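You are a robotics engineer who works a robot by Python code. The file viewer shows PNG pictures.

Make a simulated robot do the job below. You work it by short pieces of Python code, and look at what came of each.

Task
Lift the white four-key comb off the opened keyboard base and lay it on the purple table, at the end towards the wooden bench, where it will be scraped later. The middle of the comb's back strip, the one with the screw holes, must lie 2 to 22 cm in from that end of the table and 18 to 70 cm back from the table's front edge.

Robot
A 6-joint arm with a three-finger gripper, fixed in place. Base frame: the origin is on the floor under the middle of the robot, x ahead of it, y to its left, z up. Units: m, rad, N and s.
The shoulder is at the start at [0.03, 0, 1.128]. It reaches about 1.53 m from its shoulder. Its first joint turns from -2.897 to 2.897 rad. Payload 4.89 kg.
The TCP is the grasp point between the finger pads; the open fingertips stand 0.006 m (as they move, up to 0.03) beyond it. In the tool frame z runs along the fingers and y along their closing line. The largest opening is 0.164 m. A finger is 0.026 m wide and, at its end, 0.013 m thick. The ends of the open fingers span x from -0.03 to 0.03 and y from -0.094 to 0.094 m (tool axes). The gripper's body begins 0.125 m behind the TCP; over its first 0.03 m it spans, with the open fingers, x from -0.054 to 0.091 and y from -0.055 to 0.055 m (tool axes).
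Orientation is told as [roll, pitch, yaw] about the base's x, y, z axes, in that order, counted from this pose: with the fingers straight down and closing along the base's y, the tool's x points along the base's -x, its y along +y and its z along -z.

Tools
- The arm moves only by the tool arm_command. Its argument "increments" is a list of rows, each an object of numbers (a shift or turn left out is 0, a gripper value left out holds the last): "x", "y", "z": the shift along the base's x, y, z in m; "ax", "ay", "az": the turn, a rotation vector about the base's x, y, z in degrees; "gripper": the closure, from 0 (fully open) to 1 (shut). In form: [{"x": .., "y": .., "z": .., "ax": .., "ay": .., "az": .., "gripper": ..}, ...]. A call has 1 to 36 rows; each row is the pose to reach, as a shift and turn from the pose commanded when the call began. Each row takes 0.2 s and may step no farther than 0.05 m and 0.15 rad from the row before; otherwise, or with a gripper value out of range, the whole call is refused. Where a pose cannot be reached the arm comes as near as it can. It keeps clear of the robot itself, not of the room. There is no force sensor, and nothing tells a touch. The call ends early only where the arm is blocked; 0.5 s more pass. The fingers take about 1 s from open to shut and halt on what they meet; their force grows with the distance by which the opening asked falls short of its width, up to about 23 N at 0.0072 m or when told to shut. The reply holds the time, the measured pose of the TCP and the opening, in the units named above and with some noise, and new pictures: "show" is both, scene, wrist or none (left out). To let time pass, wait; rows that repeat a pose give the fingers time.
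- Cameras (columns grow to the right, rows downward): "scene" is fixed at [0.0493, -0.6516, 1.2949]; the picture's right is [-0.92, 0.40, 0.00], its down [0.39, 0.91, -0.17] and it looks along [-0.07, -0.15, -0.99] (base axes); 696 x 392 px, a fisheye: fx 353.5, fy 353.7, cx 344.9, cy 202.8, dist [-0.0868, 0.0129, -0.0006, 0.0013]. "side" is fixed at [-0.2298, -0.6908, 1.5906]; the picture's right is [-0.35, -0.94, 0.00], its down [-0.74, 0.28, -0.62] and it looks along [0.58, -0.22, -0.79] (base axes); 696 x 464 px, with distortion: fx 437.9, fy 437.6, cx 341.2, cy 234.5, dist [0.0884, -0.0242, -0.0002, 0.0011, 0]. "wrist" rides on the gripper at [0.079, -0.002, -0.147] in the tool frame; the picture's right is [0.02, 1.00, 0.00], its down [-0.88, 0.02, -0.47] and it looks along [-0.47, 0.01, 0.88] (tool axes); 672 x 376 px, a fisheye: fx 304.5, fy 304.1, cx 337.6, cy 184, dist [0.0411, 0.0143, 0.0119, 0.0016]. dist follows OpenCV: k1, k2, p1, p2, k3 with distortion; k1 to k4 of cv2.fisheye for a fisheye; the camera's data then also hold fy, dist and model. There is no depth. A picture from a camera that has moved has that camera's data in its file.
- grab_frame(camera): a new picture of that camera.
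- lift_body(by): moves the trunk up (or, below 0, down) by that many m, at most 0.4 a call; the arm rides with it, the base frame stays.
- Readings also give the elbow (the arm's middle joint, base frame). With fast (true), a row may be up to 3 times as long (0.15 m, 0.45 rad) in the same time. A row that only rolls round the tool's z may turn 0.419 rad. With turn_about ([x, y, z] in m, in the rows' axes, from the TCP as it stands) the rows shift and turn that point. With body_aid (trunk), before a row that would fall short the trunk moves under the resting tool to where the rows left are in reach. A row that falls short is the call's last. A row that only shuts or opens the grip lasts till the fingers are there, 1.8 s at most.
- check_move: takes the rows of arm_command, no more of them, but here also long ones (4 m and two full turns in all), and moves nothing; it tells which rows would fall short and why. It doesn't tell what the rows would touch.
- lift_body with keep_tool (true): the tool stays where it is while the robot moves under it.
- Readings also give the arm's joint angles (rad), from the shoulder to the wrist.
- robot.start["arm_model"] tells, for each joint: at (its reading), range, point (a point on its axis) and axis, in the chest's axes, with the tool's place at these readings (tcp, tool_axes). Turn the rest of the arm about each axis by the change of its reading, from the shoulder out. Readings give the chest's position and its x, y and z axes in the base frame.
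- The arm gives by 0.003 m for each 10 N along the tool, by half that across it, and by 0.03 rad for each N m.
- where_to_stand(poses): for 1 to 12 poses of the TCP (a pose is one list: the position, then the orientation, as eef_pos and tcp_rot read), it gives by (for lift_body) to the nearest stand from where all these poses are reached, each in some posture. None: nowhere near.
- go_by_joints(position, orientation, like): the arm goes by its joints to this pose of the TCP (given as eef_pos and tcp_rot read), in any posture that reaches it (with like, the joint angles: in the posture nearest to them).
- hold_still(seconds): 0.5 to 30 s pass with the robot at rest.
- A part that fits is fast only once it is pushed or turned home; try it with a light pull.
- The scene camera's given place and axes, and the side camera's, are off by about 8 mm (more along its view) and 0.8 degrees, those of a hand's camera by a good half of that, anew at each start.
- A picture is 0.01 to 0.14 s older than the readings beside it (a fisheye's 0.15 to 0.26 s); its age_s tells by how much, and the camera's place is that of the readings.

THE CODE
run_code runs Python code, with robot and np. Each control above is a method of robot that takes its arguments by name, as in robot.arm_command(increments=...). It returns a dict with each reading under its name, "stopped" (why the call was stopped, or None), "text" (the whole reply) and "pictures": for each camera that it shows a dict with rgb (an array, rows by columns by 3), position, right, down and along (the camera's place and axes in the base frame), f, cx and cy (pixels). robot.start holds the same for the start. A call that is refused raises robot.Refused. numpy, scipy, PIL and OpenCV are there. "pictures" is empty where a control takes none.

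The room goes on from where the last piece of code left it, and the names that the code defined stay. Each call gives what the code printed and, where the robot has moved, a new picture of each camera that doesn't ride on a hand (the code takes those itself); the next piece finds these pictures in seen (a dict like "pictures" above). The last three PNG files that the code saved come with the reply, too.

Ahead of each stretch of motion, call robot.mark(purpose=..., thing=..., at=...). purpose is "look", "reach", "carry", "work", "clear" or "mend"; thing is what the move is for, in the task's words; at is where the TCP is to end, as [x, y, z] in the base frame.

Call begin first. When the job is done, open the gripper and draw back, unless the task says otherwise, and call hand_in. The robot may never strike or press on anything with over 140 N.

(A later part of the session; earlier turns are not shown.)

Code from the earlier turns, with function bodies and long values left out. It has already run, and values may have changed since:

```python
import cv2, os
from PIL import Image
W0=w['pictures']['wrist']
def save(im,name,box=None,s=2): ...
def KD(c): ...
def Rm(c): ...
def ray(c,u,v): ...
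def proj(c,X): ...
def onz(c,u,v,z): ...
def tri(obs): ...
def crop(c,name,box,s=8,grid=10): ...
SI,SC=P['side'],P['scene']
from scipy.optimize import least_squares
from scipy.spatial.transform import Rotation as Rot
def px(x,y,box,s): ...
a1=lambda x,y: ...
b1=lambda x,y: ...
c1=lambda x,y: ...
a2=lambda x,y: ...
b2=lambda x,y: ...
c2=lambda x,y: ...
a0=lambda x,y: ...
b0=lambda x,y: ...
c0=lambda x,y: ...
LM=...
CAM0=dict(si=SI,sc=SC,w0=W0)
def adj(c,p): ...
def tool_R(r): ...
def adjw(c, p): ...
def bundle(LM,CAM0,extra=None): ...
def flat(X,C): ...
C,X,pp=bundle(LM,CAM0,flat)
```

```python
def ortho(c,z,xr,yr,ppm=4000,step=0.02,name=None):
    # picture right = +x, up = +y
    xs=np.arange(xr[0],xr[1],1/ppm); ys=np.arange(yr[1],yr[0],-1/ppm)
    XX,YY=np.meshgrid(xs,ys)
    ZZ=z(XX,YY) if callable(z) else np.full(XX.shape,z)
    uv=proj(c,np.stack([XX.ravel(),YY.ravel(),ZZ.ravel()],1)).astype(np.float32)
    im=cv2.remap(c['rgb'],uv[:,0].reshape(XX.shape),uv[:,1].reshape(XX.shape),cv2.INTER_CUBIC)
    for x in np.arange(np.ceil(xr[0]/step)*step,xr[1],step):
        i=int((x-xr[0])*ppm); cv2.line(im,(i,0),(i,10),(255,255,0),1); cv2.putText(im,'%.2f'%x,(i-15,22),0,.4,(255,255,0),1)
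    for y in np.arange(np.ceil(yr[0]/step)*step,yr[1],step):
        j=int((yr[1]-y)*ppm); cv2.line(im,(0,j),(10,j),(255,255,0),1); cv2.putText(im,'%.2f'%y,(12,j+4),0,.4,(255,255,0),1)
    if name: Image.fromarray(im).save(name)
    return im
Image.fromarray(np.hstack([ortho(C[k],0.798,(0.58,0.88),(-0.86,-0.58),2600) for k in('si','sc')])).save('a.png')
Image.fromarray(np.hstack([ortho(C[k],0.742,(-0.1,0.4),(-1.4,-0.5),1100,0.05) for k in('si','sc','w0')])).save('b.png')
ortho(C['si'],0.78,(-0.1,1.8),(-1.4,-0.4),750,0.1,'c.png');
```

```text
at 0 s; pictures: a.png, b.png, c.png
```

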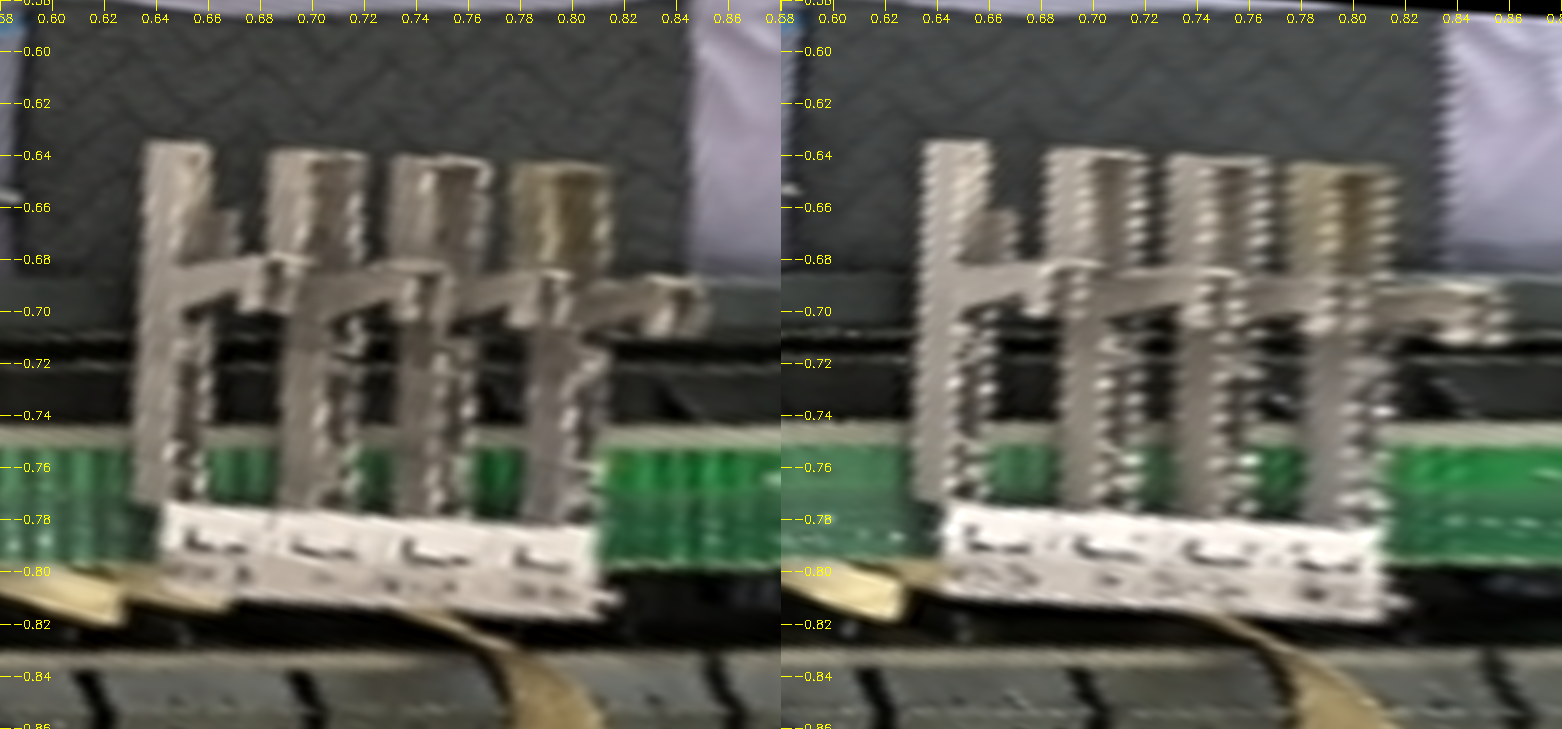

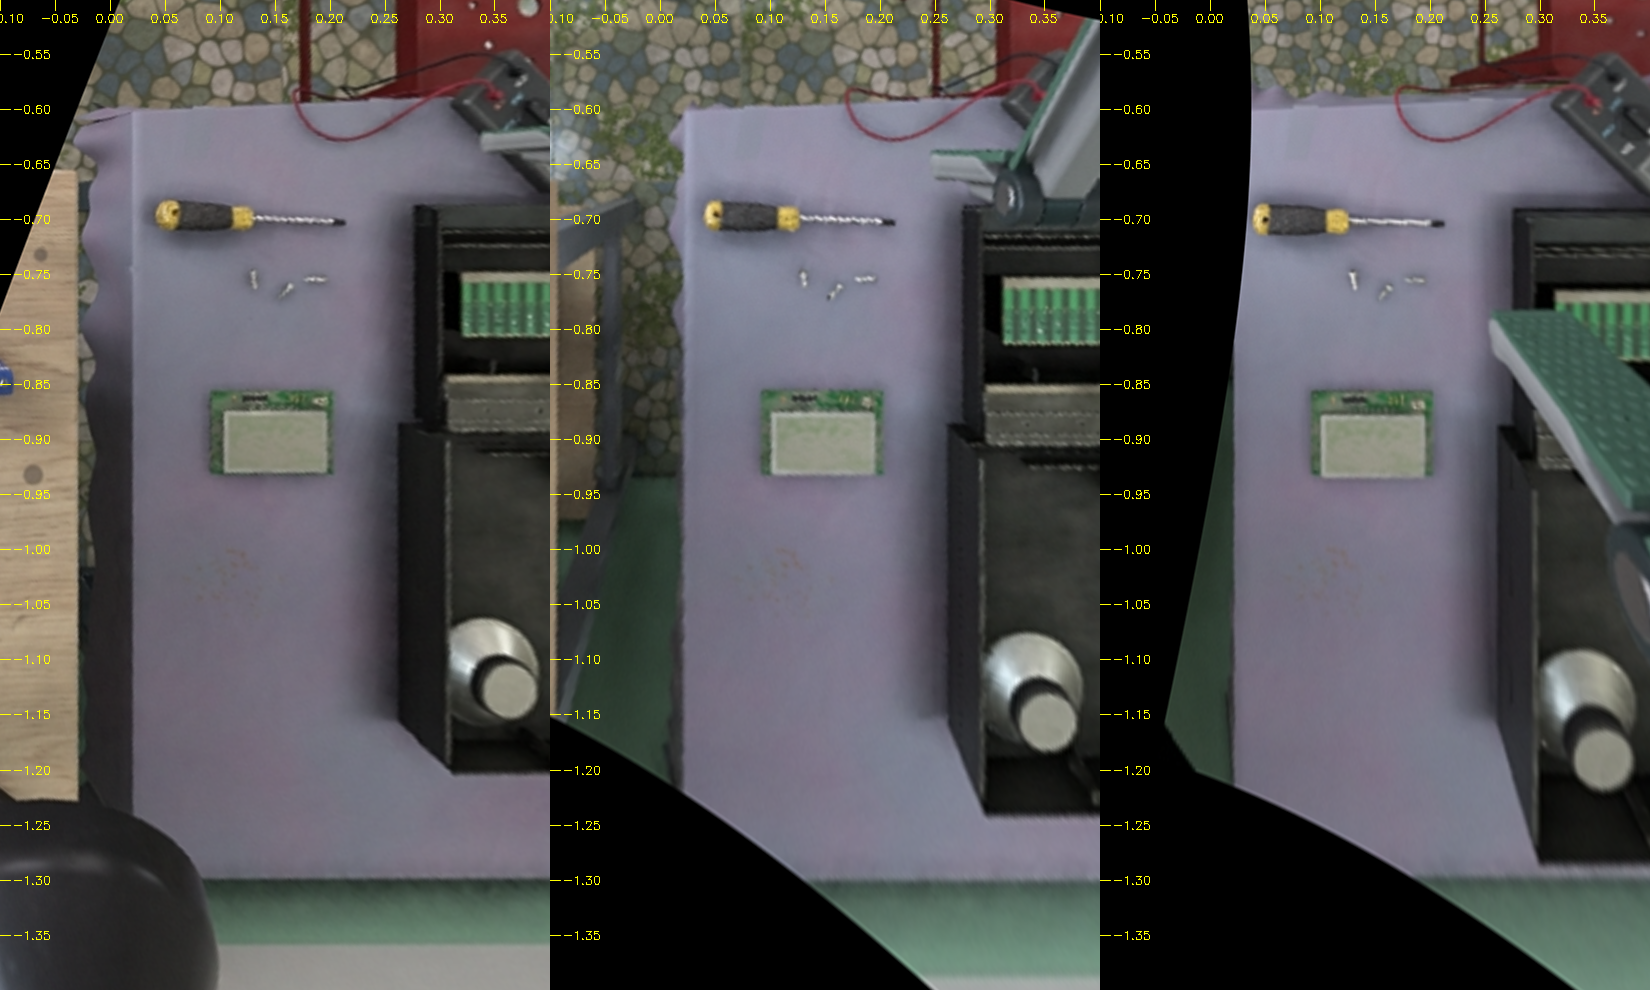

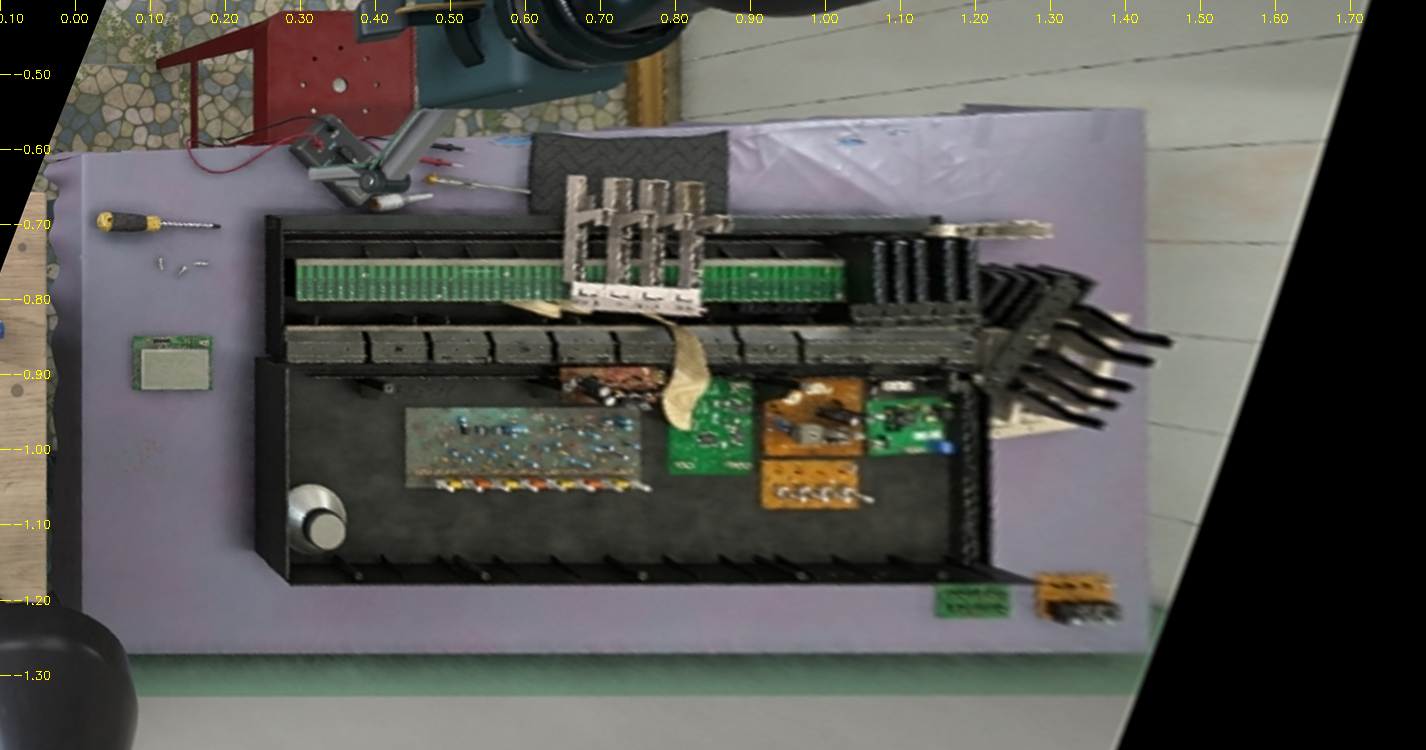

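```python
from scipy.interpolate import CubicSpline, PchipInterpolator
cmd=dict(p=np.array([0.1616,-0.558,1.0371]),yaw=0.0,g=0.0)
def smooth(s): s=np.clip(s,0,1); return s*s*(3-2*s)
def plan(wps,yaw=None,g=None,vmax=0.042,acc=0.012,yaw_span=(0,1),g_span=(0,1),nmin=2):
    pts=np.vstack([cmd['p']]+[np.array(w,float) for w in wps])
    d=np.r_[0,np.cumsum(np.linalg.norm(np.diff(pts,axis=0),axis=1))]
    f=PchipInterpolator(d,pts) if len(pts)>2 else (lambda t:pts[0]+np.outer(t/d[-1],pts[1]-pts[0]))
    q=f(np.linspace(0,d[-1],600)); L=np.r_[0,np.cumsum(np.linalg.norm(np.diff(q,axis=0),axis=1))]
    n=nmin
    while True:
        v=np.minimum(vmax,acc*np.minimum(np.arange(1,n+1),np.arange(n,0,-1)))
        if v.sum()>=L[-1]: break
        n+=1
    s=np.cumsum(v)/v.sum()
    yaw=cmd['yaw'] if yaw is None else yaw; g=cmd['g'] if g is None else g
    rows=[]
    for si in s:
        p=np.array([np.interp(si*L[-1],L,q[:,k]) for k in range(3)])-cmd['p']
        a=np.clip((si-yaw_span[0])/(yaw_span[1]-yaw_span[0]),0,1); b=np.clip((si-g_span[0])/(g_span[1]-g_span[0]),0,1)
        rows.append(dict(x=float(p[0]),y=float(p[1]),z=float(p[2]),az=float((yaw-cmd['yaw'])*a),gripper=float(cmd['g']+(g-cmd['g'])*b)))
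    return rows,dict(p=pts[-1].copy(),yaw=yaw,g=g)
def go(pl,show='none'):
    rows,new=pl
    r=robot.arm_command(increments=rows,show=show); cmd.update(new); print(r['text']); return r
pl=plan([(0.50,-0.67,0.99),(0.732,-0.739,0.89)],yaw=-93,g=0.5,g_span=(0.1,0.8))
ck=robot.check_move(increments=pl[0]); print(len(pl[0]),ck['text'])
print(robot.where_to_stand(poses=[[0.732,-0.739,0.8,0,0,-1.62],[0.14,-1.08,0.76,0,0,-1.57],[0.14,-1.08,0.92,0,0,-1.57]])['text'])
```

```text
18 every row is in reach
by: 0.0
at 0 s; pictures: scene, side
```

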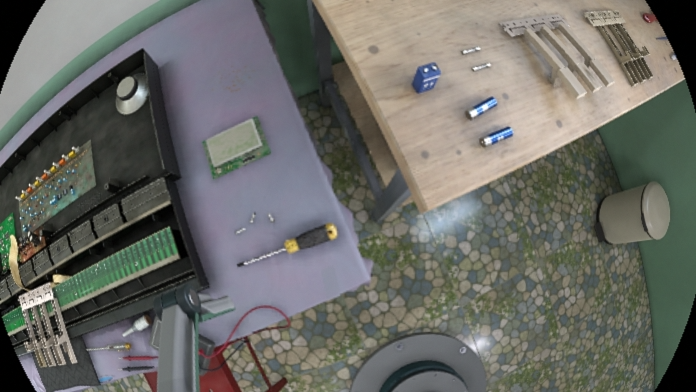

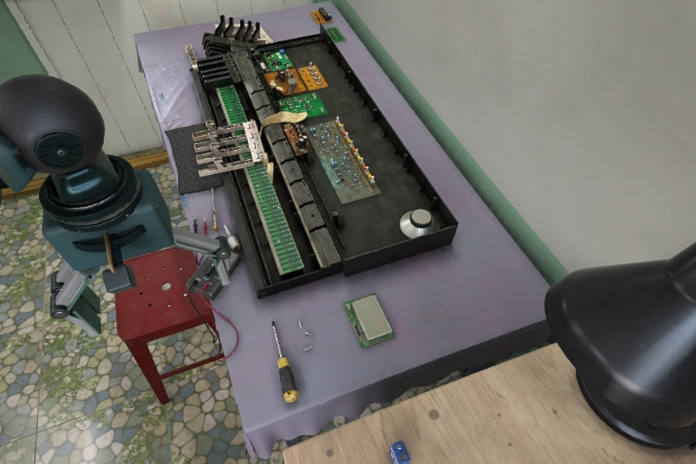

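```python
robot.mark(purpose='reach',thing='white four-key comb',at=[0.732,-0.739,0.89])
r1=go(pl)
W1=robot.grab_frame(camera='wrist')['pictures']['wrist']
save(W1['rgb'],'wrist.png',s=2)
print({a:b for a,b in W1.items() if a!='rgb'})
```

```text
time_s: 4.1
eef_pos: [0.7327, -0.7384, 0.8898]
tcp_rot: [-0.005, 0.001, -1.624]
width: 0.0815
joint angles: [0.81, 0.908, 0.0, 2.164, -0.002, 1.576, 0.813]
elbow: [0.3526, -0.337, 1.4939]
joints allow a turn about the tool's z of: [2.094, -3.665]
trunk travel left (down, up): [-0.175, 0.215]
chest position: [-0.0007, -0.0009, 1.128]
chest axes: [[1.0, 0.0001, 0.0], [-0.0001, 1.0, 0.0], [0.0, 0.0, 1.0]]
{'position': array([ 0.7359, -0.66  ,  1.038 ]), 'right': array([ 0.9995, -0.0315, -0.0051]), 'down': array([-0.0254, -0.8818,  0.471 ]), 'along': array([-0.0193, -0.4706, -0.8821]), 'f': 304.5, 'cx': 337.6, 'cy': 184.0, 'fy': 304.1, 'dist': array([0.0411, 0.0143, 0.0119, 0.0016]), 'model': 'fisheye', 'age_s': 0.203}
at 4 s; pictures: scene, side, wrist.png
```

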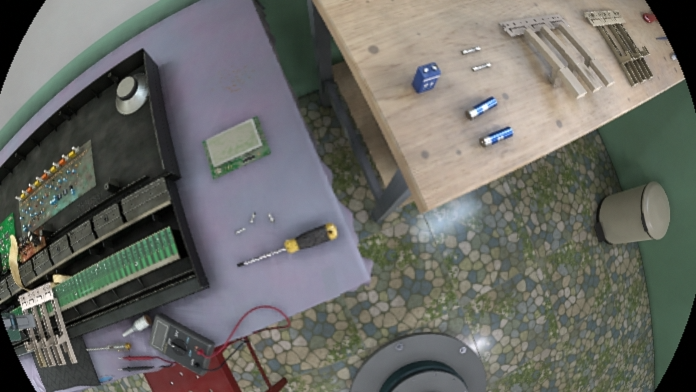

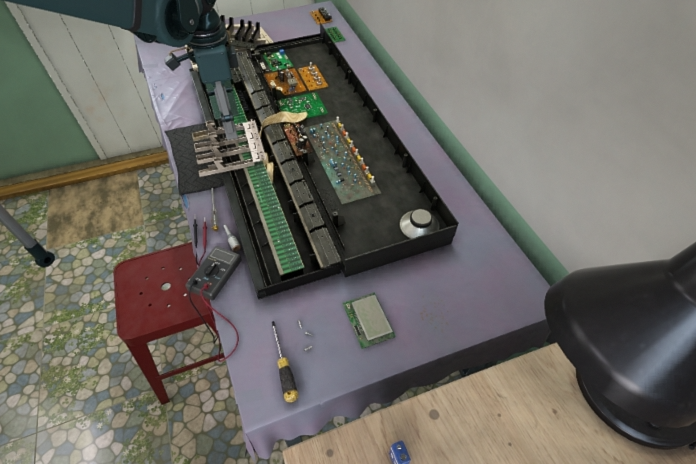

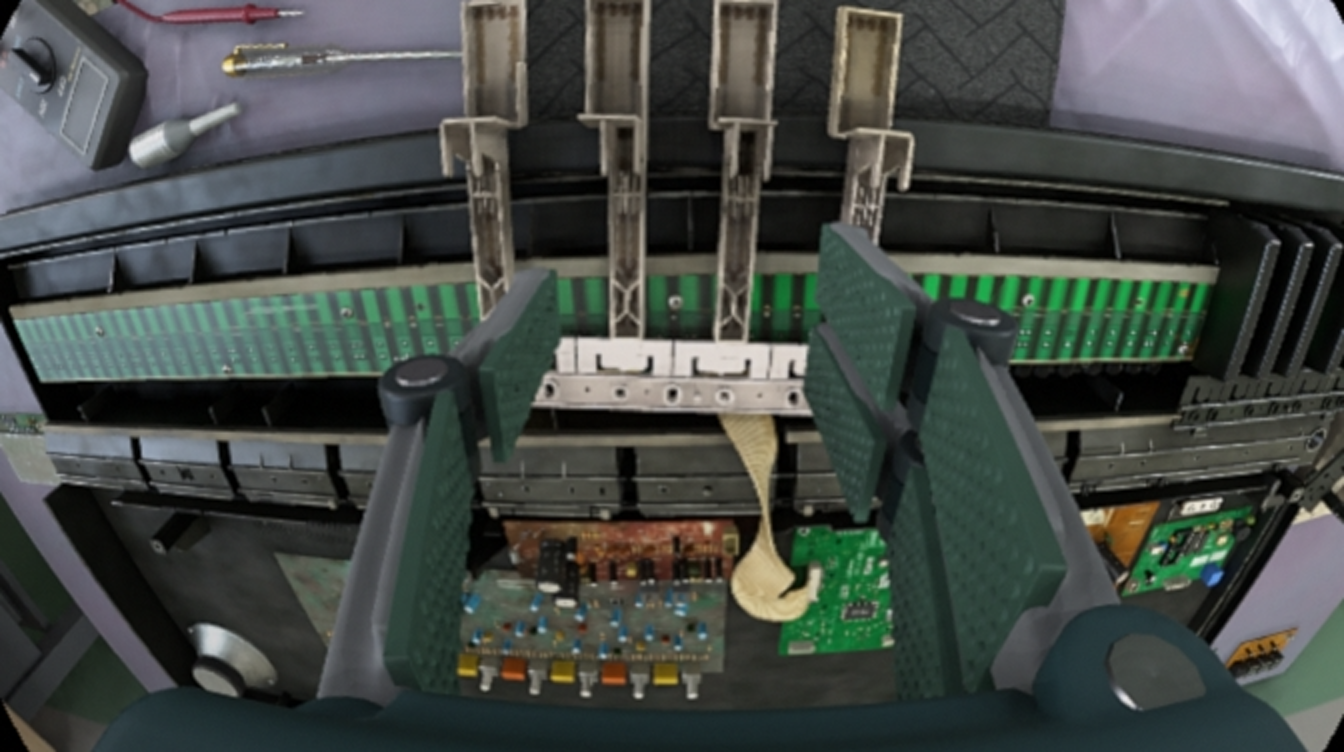

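```python
S1=seen['side'];SC1=seen['scene']
crop(W1,'a.png',(210,0,470,230),5)
crop(W1,'b.png',(0,0,200,200),6)
crop(S1,'c.png',(170,60,290,180),9)
```

```text
at 4 s; pictures: a.png, b.png, c.png
```

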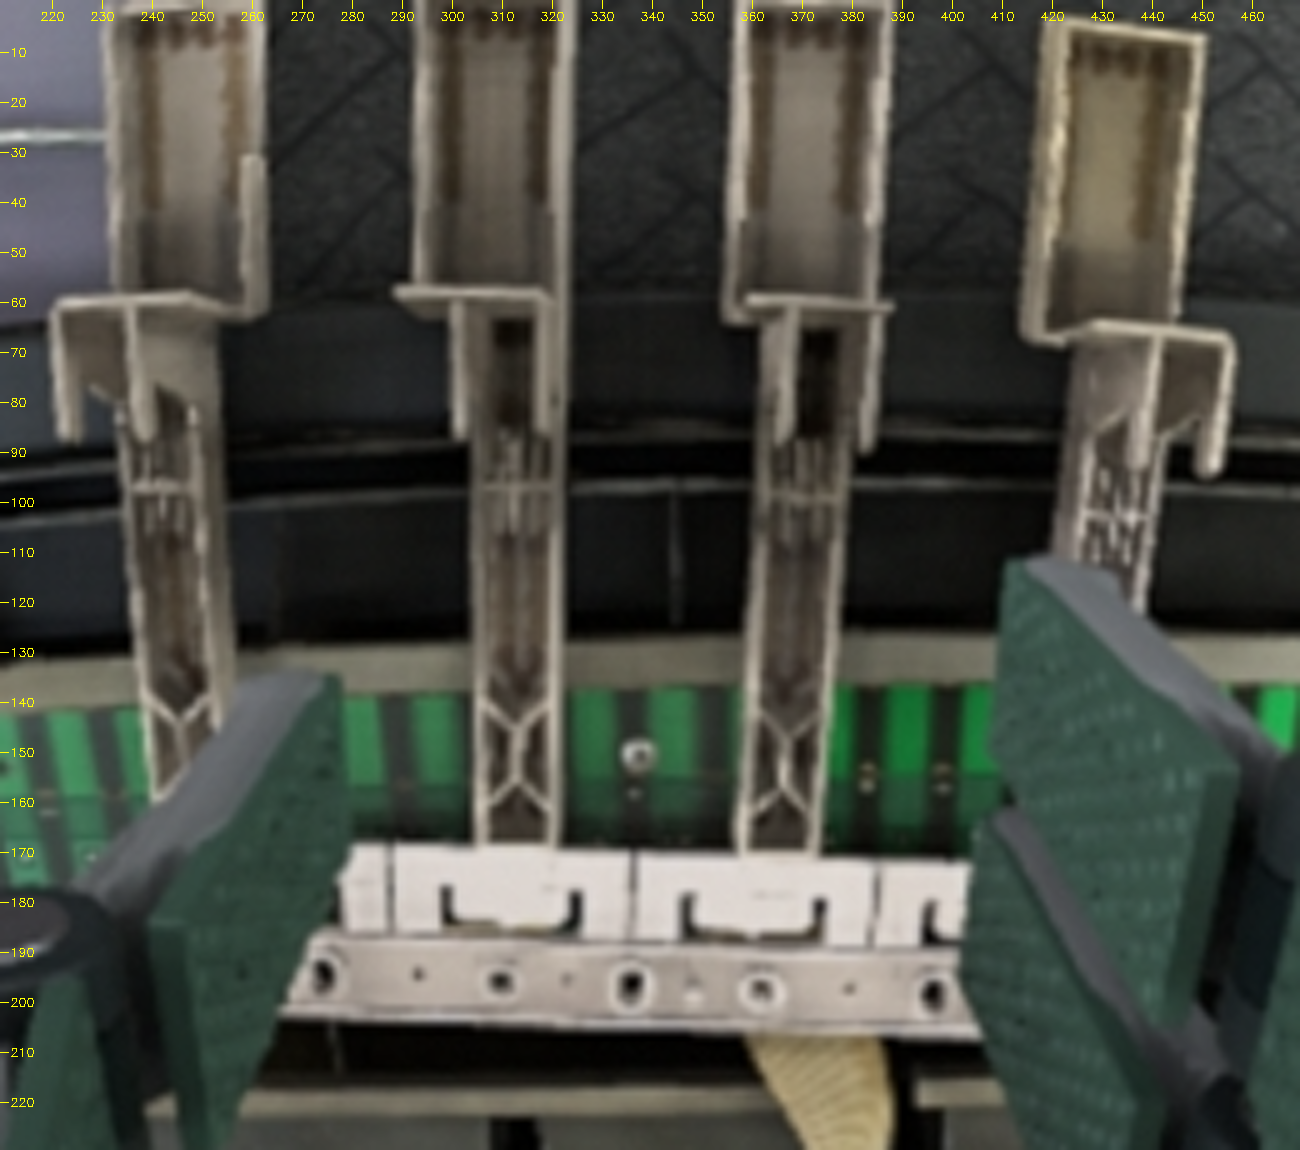

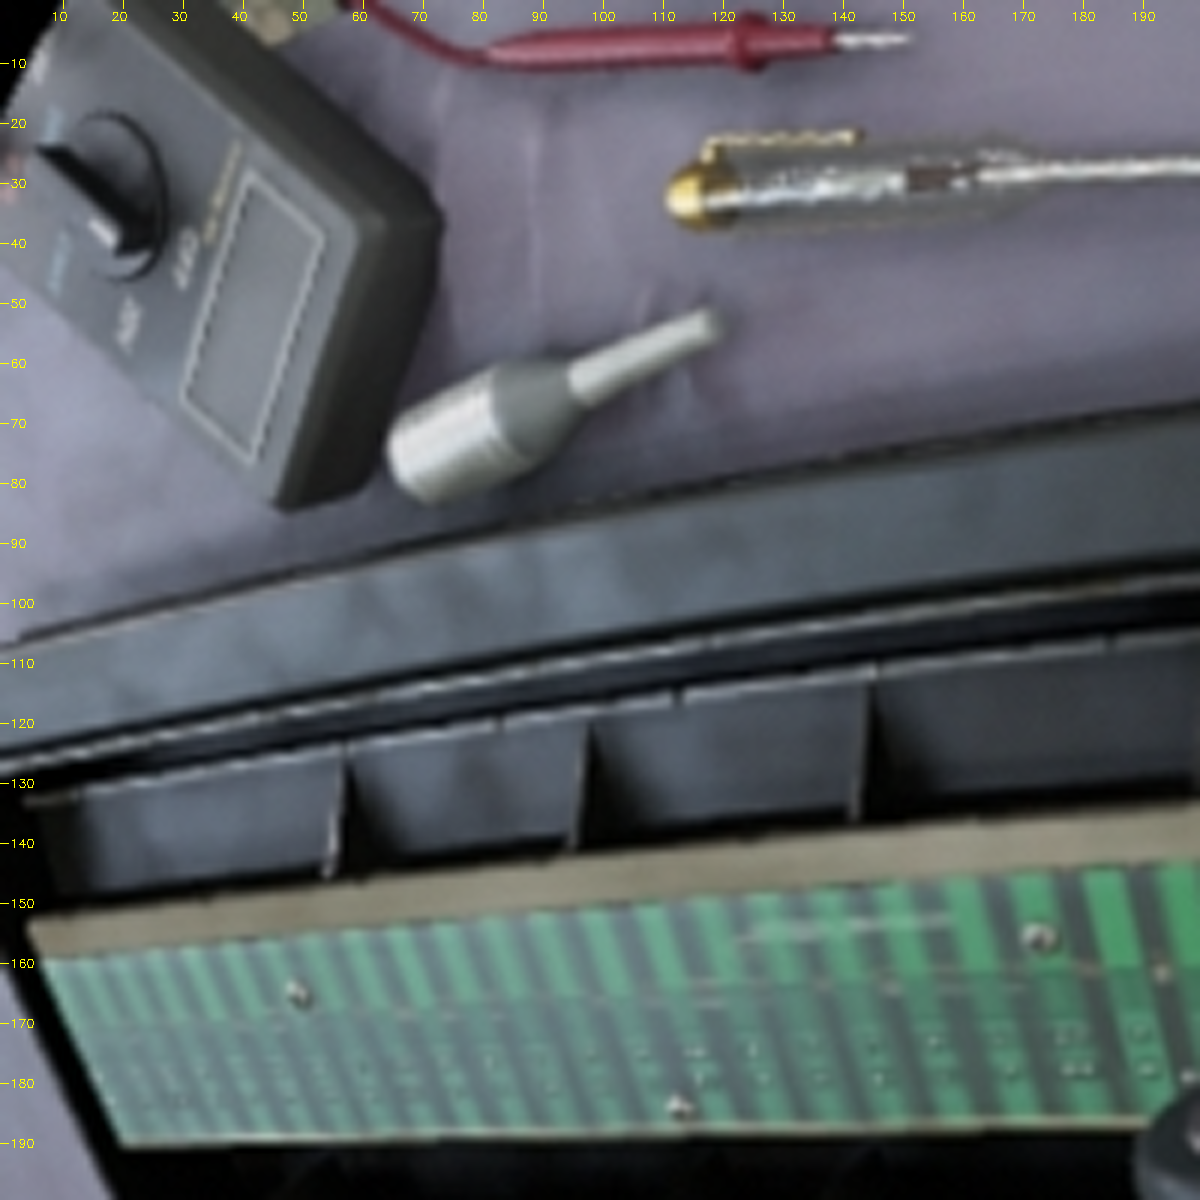

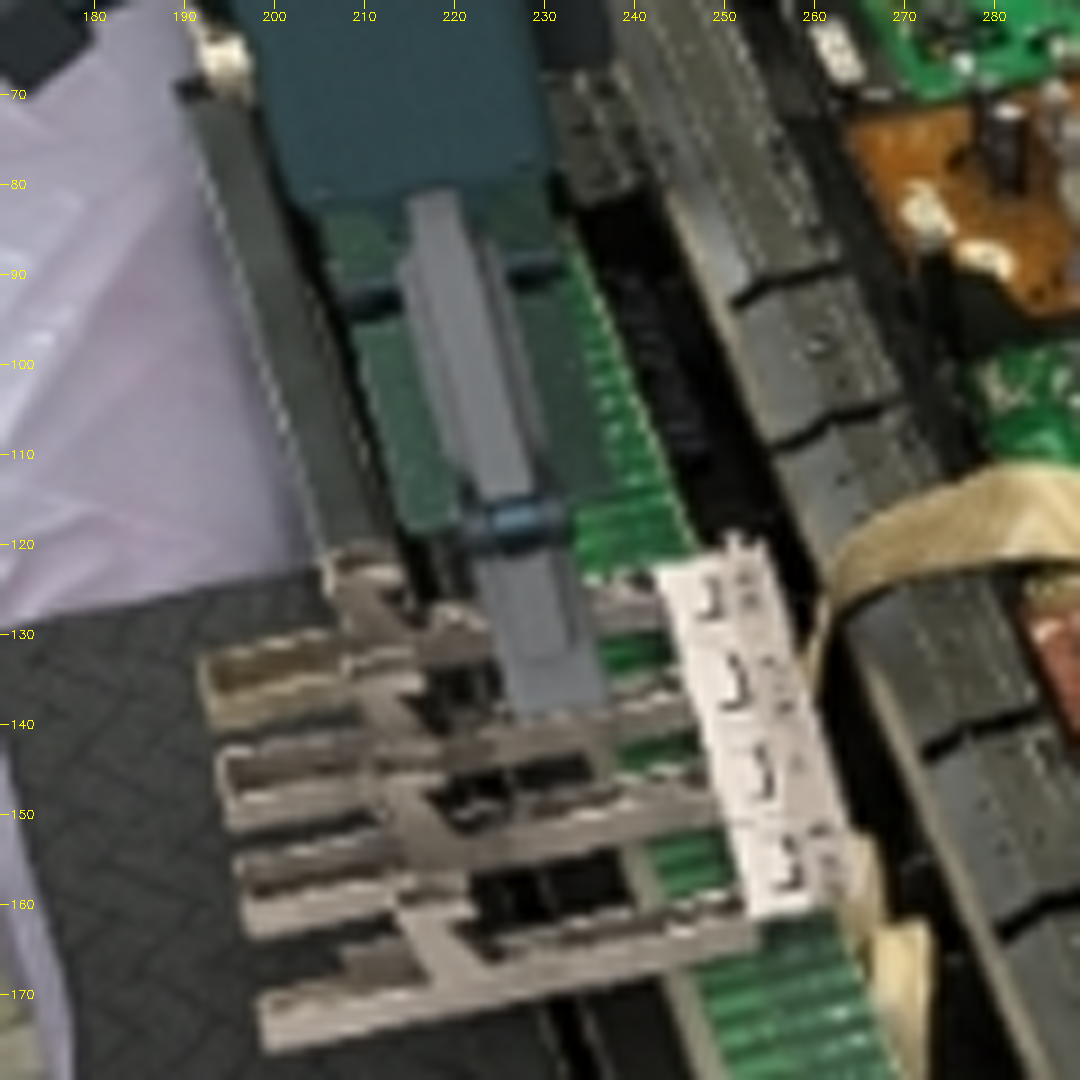

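```python
d1=lambda x,y:px(x,y,(210,0),5); d2=lambda x,y:px(x,y,(0,0),6); e1=lambda x,y:px(x,y,(170,60),9)
LM['gold']['w1']=d2(697,196); LM['red']['w1']=d2(745,42); LM['btip']['w1']=d2(712,324)
LM['gs1']=dict(si=a1(271,152),sc=b1(62,953),w1=d2(27,925))
LM['gs2']=dict(si=a1(416,105),w1=d2(121,1148))
LM['scrA']=dict(si=a2(782,124),sc=b2(48,192),w1=d2(1040,938))
LM['k4a']=dict(si=a0(220,328),sc=b0(365,878),w1=d1(1208,35))
LM['k4b']=dict(si=a0(232,392),w1=d1(1055,24))
LM['midhole']=dict(si=a0(868,378),sc=b0(300,213),w1=d1(632,986))
LM['slot2']=dict(si=a0(850,487),sc=b0(333,243),w1=d1(578,905))
CAM0['w1']=W1
C,X,pp=bundle(LM,CAM0,flat)
print(pp.reshape(3,6))
for n in LM: print(n,X[n],[(k,np.round(proj(C[k],X[n])[0]-v,1)) for k,v in LM[n].items()])
# fingertips: pad corners lie at tool y = +-width/2
Rt=tool_R(r1['tcp_rot']); p0=np.array(r1['eef_pos'])
def tl(c,uv,ty):
    o=Rt.T@(c['position']-p0); d=Rt.T@ray(c,*uv); return o+d*(ty-o[1])/d[1]
for n,uv,s in(('L top',d1(341,678),-1),('L low',d1(353,845),-1),('R1 top',d1(1006,560),1),('R1 low',d1(990,742),1),('R2 top',d1(975,820),1),('R2 low',d1(962,975),1)):
    print(n,tl(C['w1'],uv,s*0.0815/2),tl(W1,uv,s*0.0815/2))
for uv in (e1(512,714),e1(610,707)): print('side',tl(C['si'],uv,-0.0815/2-0.008),tl(C['si'],uv,-0.0815/2))
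Image.fromarray(np.hstack([ortho(C[k],0.799,(0.62,0.84),(-0.84,-0.62),3500) for k in('w1','si')])).save('a.png')
```

```text
[[-0.0063  0.0021 -0.0021  0.0035  0.0051  0.0007]
 [ 0.0004  0.0057  0.0025  0.0117 -0.0022  0.0031]
 [-0.0014  0.0033  0.0017 -0.0008  0.0013 -0.0032]]
pa [ 0.2063 -0.8541  0.7392] [('si', array([-0.2,  0. ])), ('sc', array([ 0. , -0.1])), ('w0', array([-0. ,  0.1]))]
pb [ 0.2064 -0.9317  0.7394] [('si', array([ 0.3, -0.4])), ('sc', array([0.1, 0. ])), ('w0', array([ 0.3, -0.1]))]
pc [ 0.0944 -0.9304  0.7393] [('si', array([ 0.2, -0.1])), ('sc', array([0.1, 0.3])), ('w0', array([-0.1,  0. ]))]
pd [ 0.0946 -0.8541  0.7392] [('si', array([-0.2,  0.1])), ('sc', array([-0. , -0.1])), ('w0', array([-0.1,  0. ]))]
la [ 0.197  -0.8726  0.7444] [('si', array([-0.1,  0.1])), ('sc', array([-0.4,  0. ])), ('w0', array([ 0. , -0.3]))]
lb [ 0.1966 -0.9263  0.7468] [('si', array([-0., -0.])), ('sc', array([ 0.1, -0.1])), ('w0', array([0. , 0.1]))]
lc [ 0.1045 -0.9271  0.7456] [('si', array([-0.1,  0.2])), ('sc', array([ 0.1, -0.1])), ('w0', array([-0. ,  0.2]))]
ld [ 0.1037 -0.8725  0.7447] [('si', array([-0.1,  0.2])), ('sc', array([-0.1, -0.2])), ('w0', array([0. , 0.1]))]
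sdtip [ 0.216  -0.7014  0.7419] [('si', array([-0.,  0.])), ('sc', array([ 0.2, -0.1])), ('w0', array([0. , 0.2]))]
sdhole [ 0.0539 -0.6919  0.7609] [('si', array([ 0.3, -0. ])), ('sc', array([-0.1,  0.4])), ('w0', array([-0.1, -0.1]))]
scr [ 0.1332 -0.7525  0.7403] [('si', array([ 0. , -0.1])), ('sc', array([ 0., -0.])), ('w0', array([ 0., -0.]))]
kbc [ 0.2772 -0.6857  0.7438] [('si', array([0.7, 0. ])), ('sc', array([0.4, 0.3])), ('w0', array([0. , 0.3]))]
kbd [ 0.2639 -0.8833  0.7426] [('si', array([-0. ,  0.3])), ('sc', array([-0.4,  0.3])), ('w0', array([-0.3, -0.2]))]
gold [ 0.505  -0.6344  0.7499] [('si', array([0.1, 0. ])), ('sc', array([-0. ,  0.1])), ('w0', array([-0.,  0.])), ('w1', array([-0., -0.]))]
ttip [ 0.6514 -0.652   0.7413] [('si', array([ 0. , -0.1])), ('sc', array([0.2, 0. ])), ('w0', array([-0.,  0.]))]
btip [ 0.5044 -0.6568  0.7514] [('si', array([-0.1, -0.1])), ('sc', array([-0.1, -0.2])), ('w0', array([ 0.1, -0.1])), ('w1', array([-0., -0.]))]
red [ 0.5178 -0.6103  0.7466] [('si', array([-0.2, -0.1])), ('sc', array([-0.2,  0.2])), ('w0', array([ 0.1, -0.4])), ('w1', array([0. , 0.2]))]
blk [ 0.5329 -0.5903  0.747 ] [('si', array([ 0. , -0.1])), ('sc', array([ 0.1, -0. ])), ('w0', array([-0., -0.]))]
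mat [ 0.6508 -0.5704  0.7448] [('si', array([-0.1,  0.2])), ('sc', array([-0.1, -0.2])), ('w0', array([0.1, 0.1]))]
strip1 [ 0.6503 -0.7719  0.7962] [('si', array([-0.,  0.])), ('sc', array([-0., -0.])), ('w0', array([ 0., -0.]))]
key1 [ 0.6533 -0.6315  0.7863] [('si', array([0.1, 0.1])), ('sc', array([0., 0.])), ('w0', array([0.1, 0.1]))]
gs1 [ 0.2932 -0.742   0.7856] [('si', array([-0.4, -0. ])), ('sc', array([-0.1, -0.7])), ('w1', array([-0. , -0.3]))]
gs2 [ 0.2928 -0.7975  0.7872] [('si', array([-0.1,  0. ])), ('w1', array([0., 0.]))]
scrA [ 0.5707 -0.7618  0.7888] [('si', array([-0.2,  0. ])), ('sc', array([-0.1, -0.3])), ('w1', array([-0. , -0.1]))]
k4a [ 0.8204 -0.641   0.797 ] [('si', array([-0.2,  0.2])), ('sc', array([-0.2,  0.2])), ('w1', array([-0. ,  0.1]))]
k4b [ 0.7967 -0.6406  0.7942] [('si', array([ 0.2, -0. ])), ('w1', array([ 0., -0.]))]
midhole [ 0.7278 -0.8015  0.8043] [('si', array([0.1, 0.9])), ('sc', array([-0.6,  0.3])), ('w1', array([0. , 0.1]))]
slot2 [ 0.718  -0.7919  0.7907] [('si', array([ 0.1, -3. ])), ('sc', array([ 2.3, -0. ])), ('w1', array([-0., -0.]))]
L top [ 0.0096 -0.0407  0.0398] [ 0.0117 -0.0408  0.0454]
L low [-0.0154 -0.0407  0.0412] [-0.0139 -0.0408  0.0464]
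R1 top [0.032  0.0408 0.0236] [0.0369 0.0408 0.0189]
R1 low [0.01   0.0408 0.021 ] [0.0154 0.0408 0.0167]
R2 top [-0.0015  0.0408  0.0234] [0.0042 0.0408 0.0192]
R2 low [-0.0214  0.0408  0.0191] [-0.0155  0.0408  0.0153]
side [ 0.0132 -0.0487  0.0317] [ 0.0133 -0.0408  0.038 ]
side [-0.0134 -0.0487  0.0356] [-0.0135 -0.0407  0.0419]
at 4 s; pictures: a.png
```

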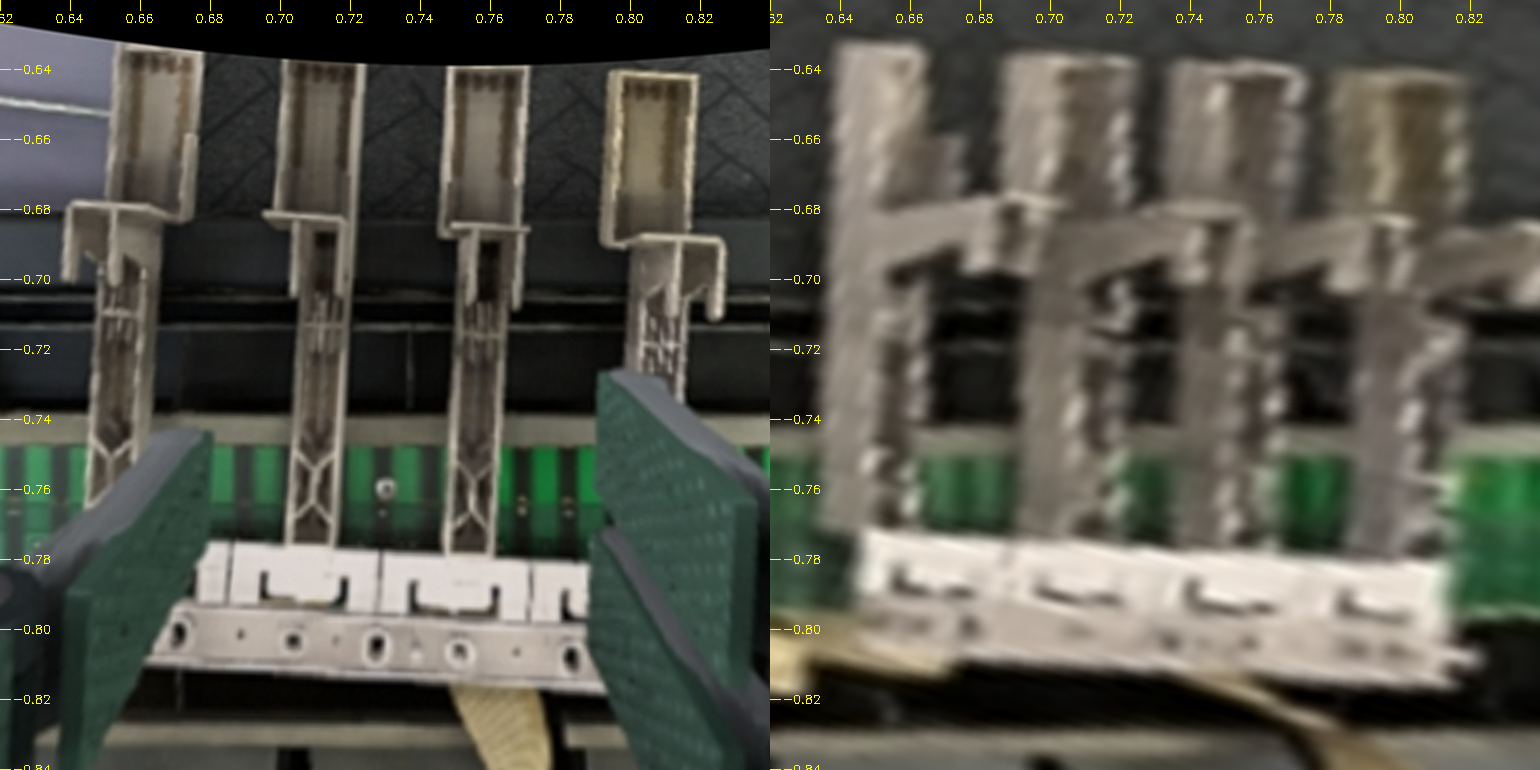

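```python
crop(W0,'a.png',(160,130,240,210),10)
crop(W0,'b.png',(450,110,540,240),8)
im=np.hstack([cv2.resize(W1['rgb'][100:220,230:310],None,fx=9,fy=9,interpolation=cv2.INTER_CUBIC),cv2.resize(W1['rgb'][100:220,380:460],None,fx=9,fy=9,interpolation=cv2.INTER_CUBIC)])
Image.fromarray((255*(im/255.)**0.7).astype(np.uint8)).save('c.png')
```

```text
at 4 s; pictures: a.png, b.png, c.png
```

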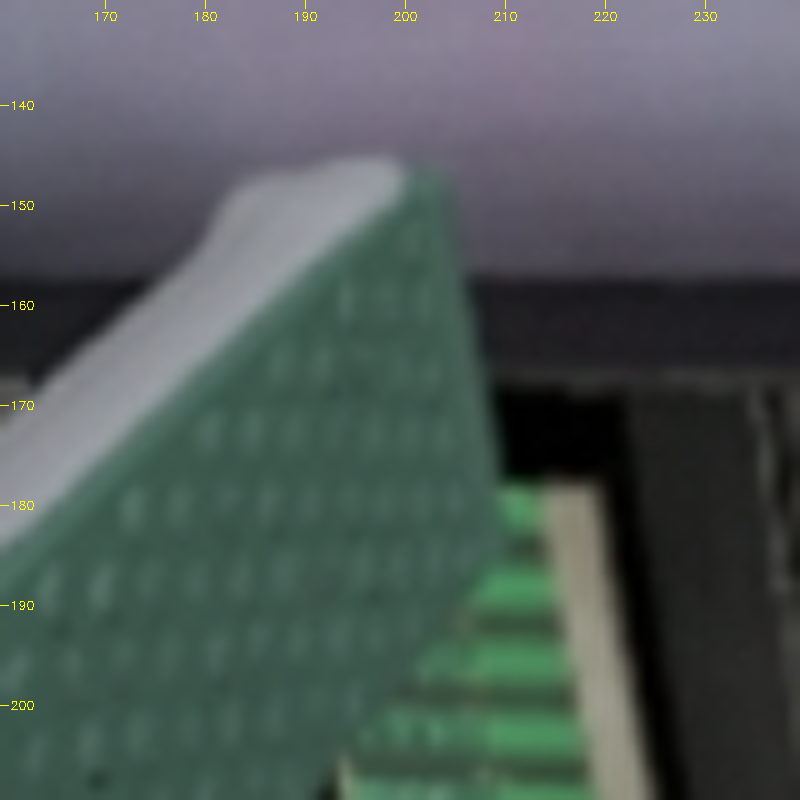

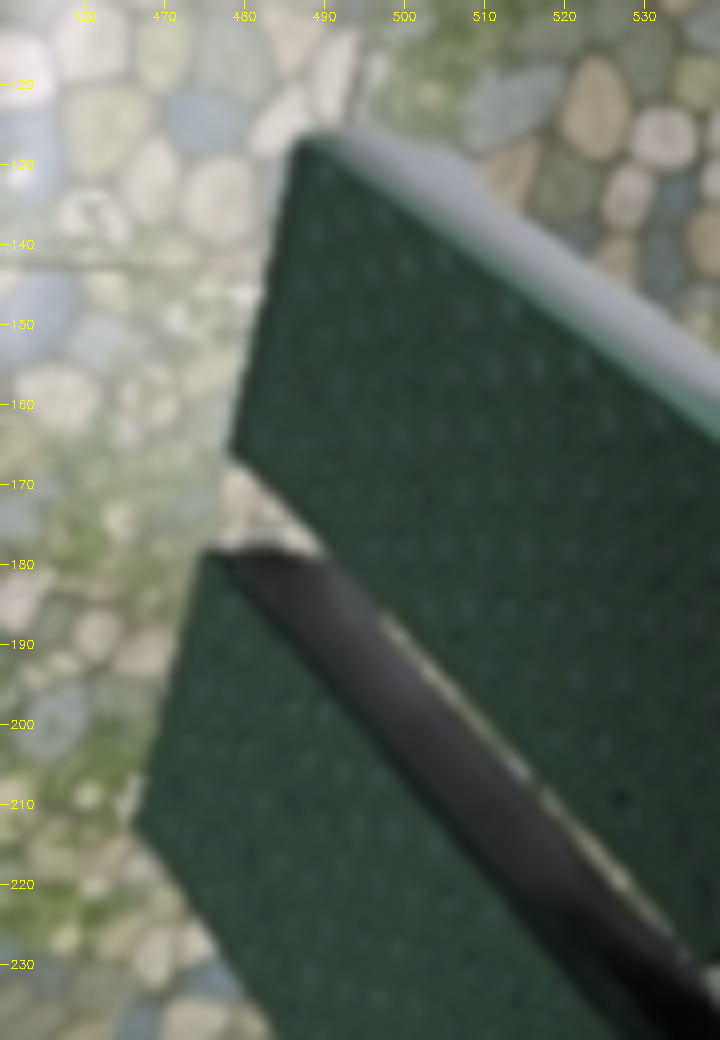

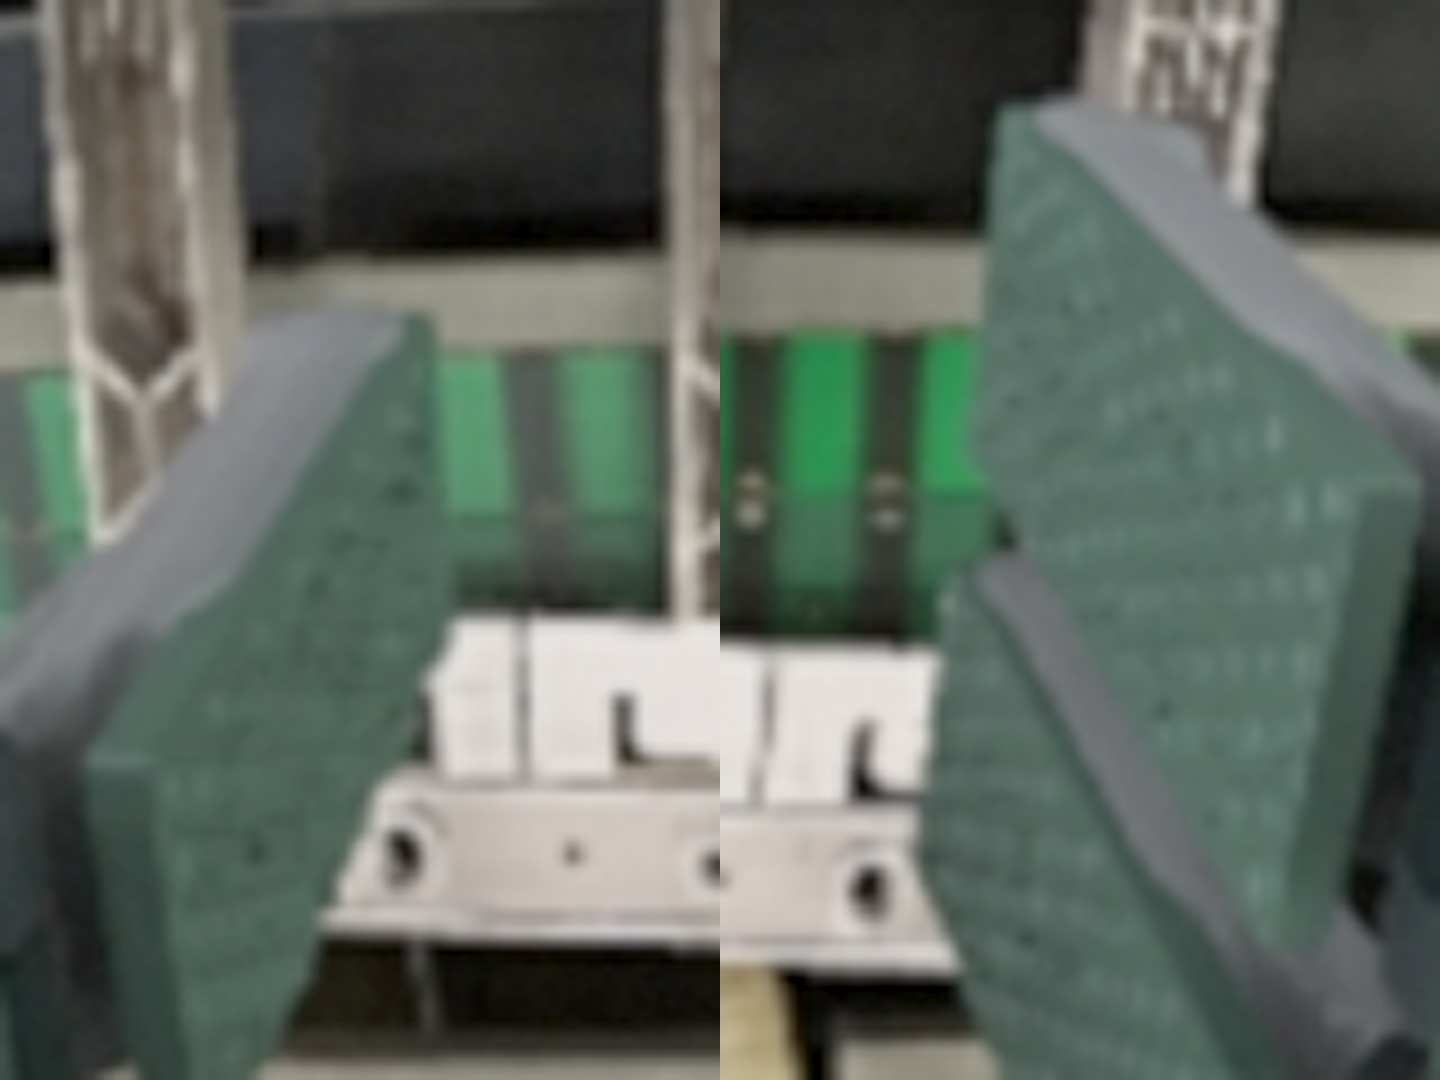

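```python
LM.pop('slot2',None); LM.pop('midhole',None)
fa=lambda x,y:px(x,y,(160,130),10); fb=lambda x,y:px(x,y,(450,110),8)
fl=lambda x,y:px(x,y,(230,100),9); fr=lambda x,y:px(x-720,y,(380,100),9)
xs_=[.012,-.012,.029,.004,-.004,-.029]; sg_=[-1,-1,1,1,1,1]
F0=[fa(447,171),fa(510,548),fb(293,140),fb(228,455),fb(203,552),fb(134,822)]
F1=[fl(433,318),fl(455,625),fr(997,104),fr(968,448),fr(943,590),fr(916,852)]
R0=tool_R([0,0,0]); p00=np.array([0.1616,-0.558,1.0371]); R1=tool_R([-0.002,0.0,-1.624])
def bundle2():
    names=list(LM)
    X0=np.array([X[n] if n in X else tri([(C[k],v) for k,v in LM[n].items()])[0] for n in names])
    def cams(x): return {k:(adj(c,x[0:6]) if k.startswith('si') else adj(c,x[6:12]) if k.startswith('sc') else adjw(c,x[12:18])) for k,c in CAM0.items()}
    def fing(x,Cc):
        z0,z1,dw0,dw1,hw=x[18:23]; r=[]
        xx=[hw,-hw,.017+hw,.017-hw,-.017+hw,-.017-hw]
        for F,k,R,p,w,z in((F0,'w0',R0,p00,0.1635+dw0,z0),(F1,'w1',R1,p0,0.0815+dw1,z1)):
            for uv,a,s in zip(F,xx,sg_): r+=list(proj(Cc[k],p+R@np.array([a,s*w/2,z]))[0]-uv)
        r+=list(proj(Cc['si'],p0+R1@np.array([0,-.0815/2-.006,z1]))[0]-np.array(e1(561,710)))
        return np.array(r)
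    def res(x):
        Cc=cams(x); XX=x[23:].reshape(-1,3); r=[]
        for i,n in enumerate(names):
            for k,v in LM[n].items(): r+=list((proj(Cc[k],XX[i])[0]-v)/0.5)
        sg=np.r_[[.006]*3,[.009]*3,[.006]*3,[.009]*3,[.003]*3,[.006]*3]
        r+=list(x[:18]/sg)+flat(dict(zip(names,XX)),Cc)+list(fing(x,Cc)/0.8)
        r+=[(x[18]-.006)/.001,(x[19]-.027)/.005,x[20]/.001,x[21]/.001,(x[22]-.013)/.001]
        return np.array(r)
    s=least_squares(res,np.r_[np.zeros(18),.006,.027,0,0,.013,X0.ravel()],loss='soft_l1',f_scale=2,x_scale=.01)
    print(s.x[:18].reshape(3,6),s.x[18:23],np.round(fing(s.x,cams(s.x)),1))
    return cams(s.x),dict(zip(names,s.x[23:].reshape(-1,3))),s.x[:18]
C,X,pp=bundle2()
for n in LM: print(n,X[n],max(np.abs(proj(C[k],X[n])[0]-v).max() for k,v in LM[n].items()).round(1))
for z in (0.787,0.799):
  print(z,[onz(C['w1'],*d1(*q),z)[:2] for q in((476,845),(470,490),(822,850),(851,495),(632,986),(337*0+637,753))])
Image.fromarray(np.hstack([ortho(C[k],0.799,(0.62,0.84),(-0.84,-0.62),3500) for k in('w1','si')])).save('a.png')
```

```text
[[-0.0061  0.0028 -0.0001  0.0018  0.001   0.0002]
 [-0.0001  0.0064  0.0072  0.0087 -0.0066  0.0023]
 [-0.0017  0.0065 -0.0033 -0.0033 -0.0007 -0.0039]] [ 0.0069  0.0245 -0.0002  0.0008  0.0124] [ 4.   0.6  4.  -0.3  1.3  0.4  1.  -0.7  0.8  0.6  0.7 -0.1 -2.1 -0.7
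 -2.3  0.8 -0.4  0.4 -1.6 -0.2 -0.5 -2.8 -2.   0.9 -0.5 -0.6]
pa [ 0.2072 -0.854   0.7483] 0.2
pb [ 0.2073 -0.9312  0.7484] 0.4
pc [ 0.0958 -0.9297  0.7483] 0.2
pd [ 0.0961 -0.8537  0.7482] 0.3
la [ 0.198  -0.8723  0.7534] 0.4
lb [ 0.1974 -0.9257  0.756 ] 0.1
lc [ 0.1058 -0.9264  0.7546] 0.2
ld [ 0.1051 -0.8721  0.7536] 0.2
sdtip [ 0.2171 -0.7021  0.7503] 0.2
sdhole [ 0.0556 -0.6925  0.7691] 0.3
scr [ 0.1346 -0.7529  0.7489] 0.0
kbc [ 0.2779 -0.6865  0.7526] 0.6
kbd [ 0.2646 -0.8832  0.7515] 0.4
gold [ 0.5055 -0.6356  0.7581] 0.2
ttip [ 0.6522 -0.6533  0.7495] 0.2
btip [ 0.5049 -0.658   0.7597] 0.2
red [ 0.5183 -0.6117  0.7548] 0.3
blk [ 0.5341 -0.5916  0.7545] 0.1
mat [ 0.6522 -0.5718  0.7522] 0.2
strip1 [ 0.6501 -0.7726  0.8052] 0.1
key1 [ 0.6539 -0.6327  0.7945] 0.1
gs1 [ 0.2939 -0.7427  0.7937] 0.7
gs2 [ 0.2936 -0.7979  0.7954] 0.0
scrA [ 0.571  -0.7623  0.7971] 0.2
k4a [ 0.8178 -0.6425  0.8076] 0.2
k4b [ 0.7948 -0.6421  0.8043] 0.2
0.787 [array([ 0.6979, -0.7851]), array([ 0.7016, -0.7178]), array([ 0.7627, -0.7877]), array([ 0.7665, -0.7203]), array([ 0.7262, -0.8164]), array([ 0.7286, -0.7673])]
0.799 [array([ 0.6996, -0.7794]), array([ 0.7031, -0.7153]), array([ 0.7614, -0.7819]), array([ 0.765 , -0.7177]), array([ 0.7265, -0.8093]), array([ 0.7288, -0.7625])]
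at 4 s; pictures: a.png
```

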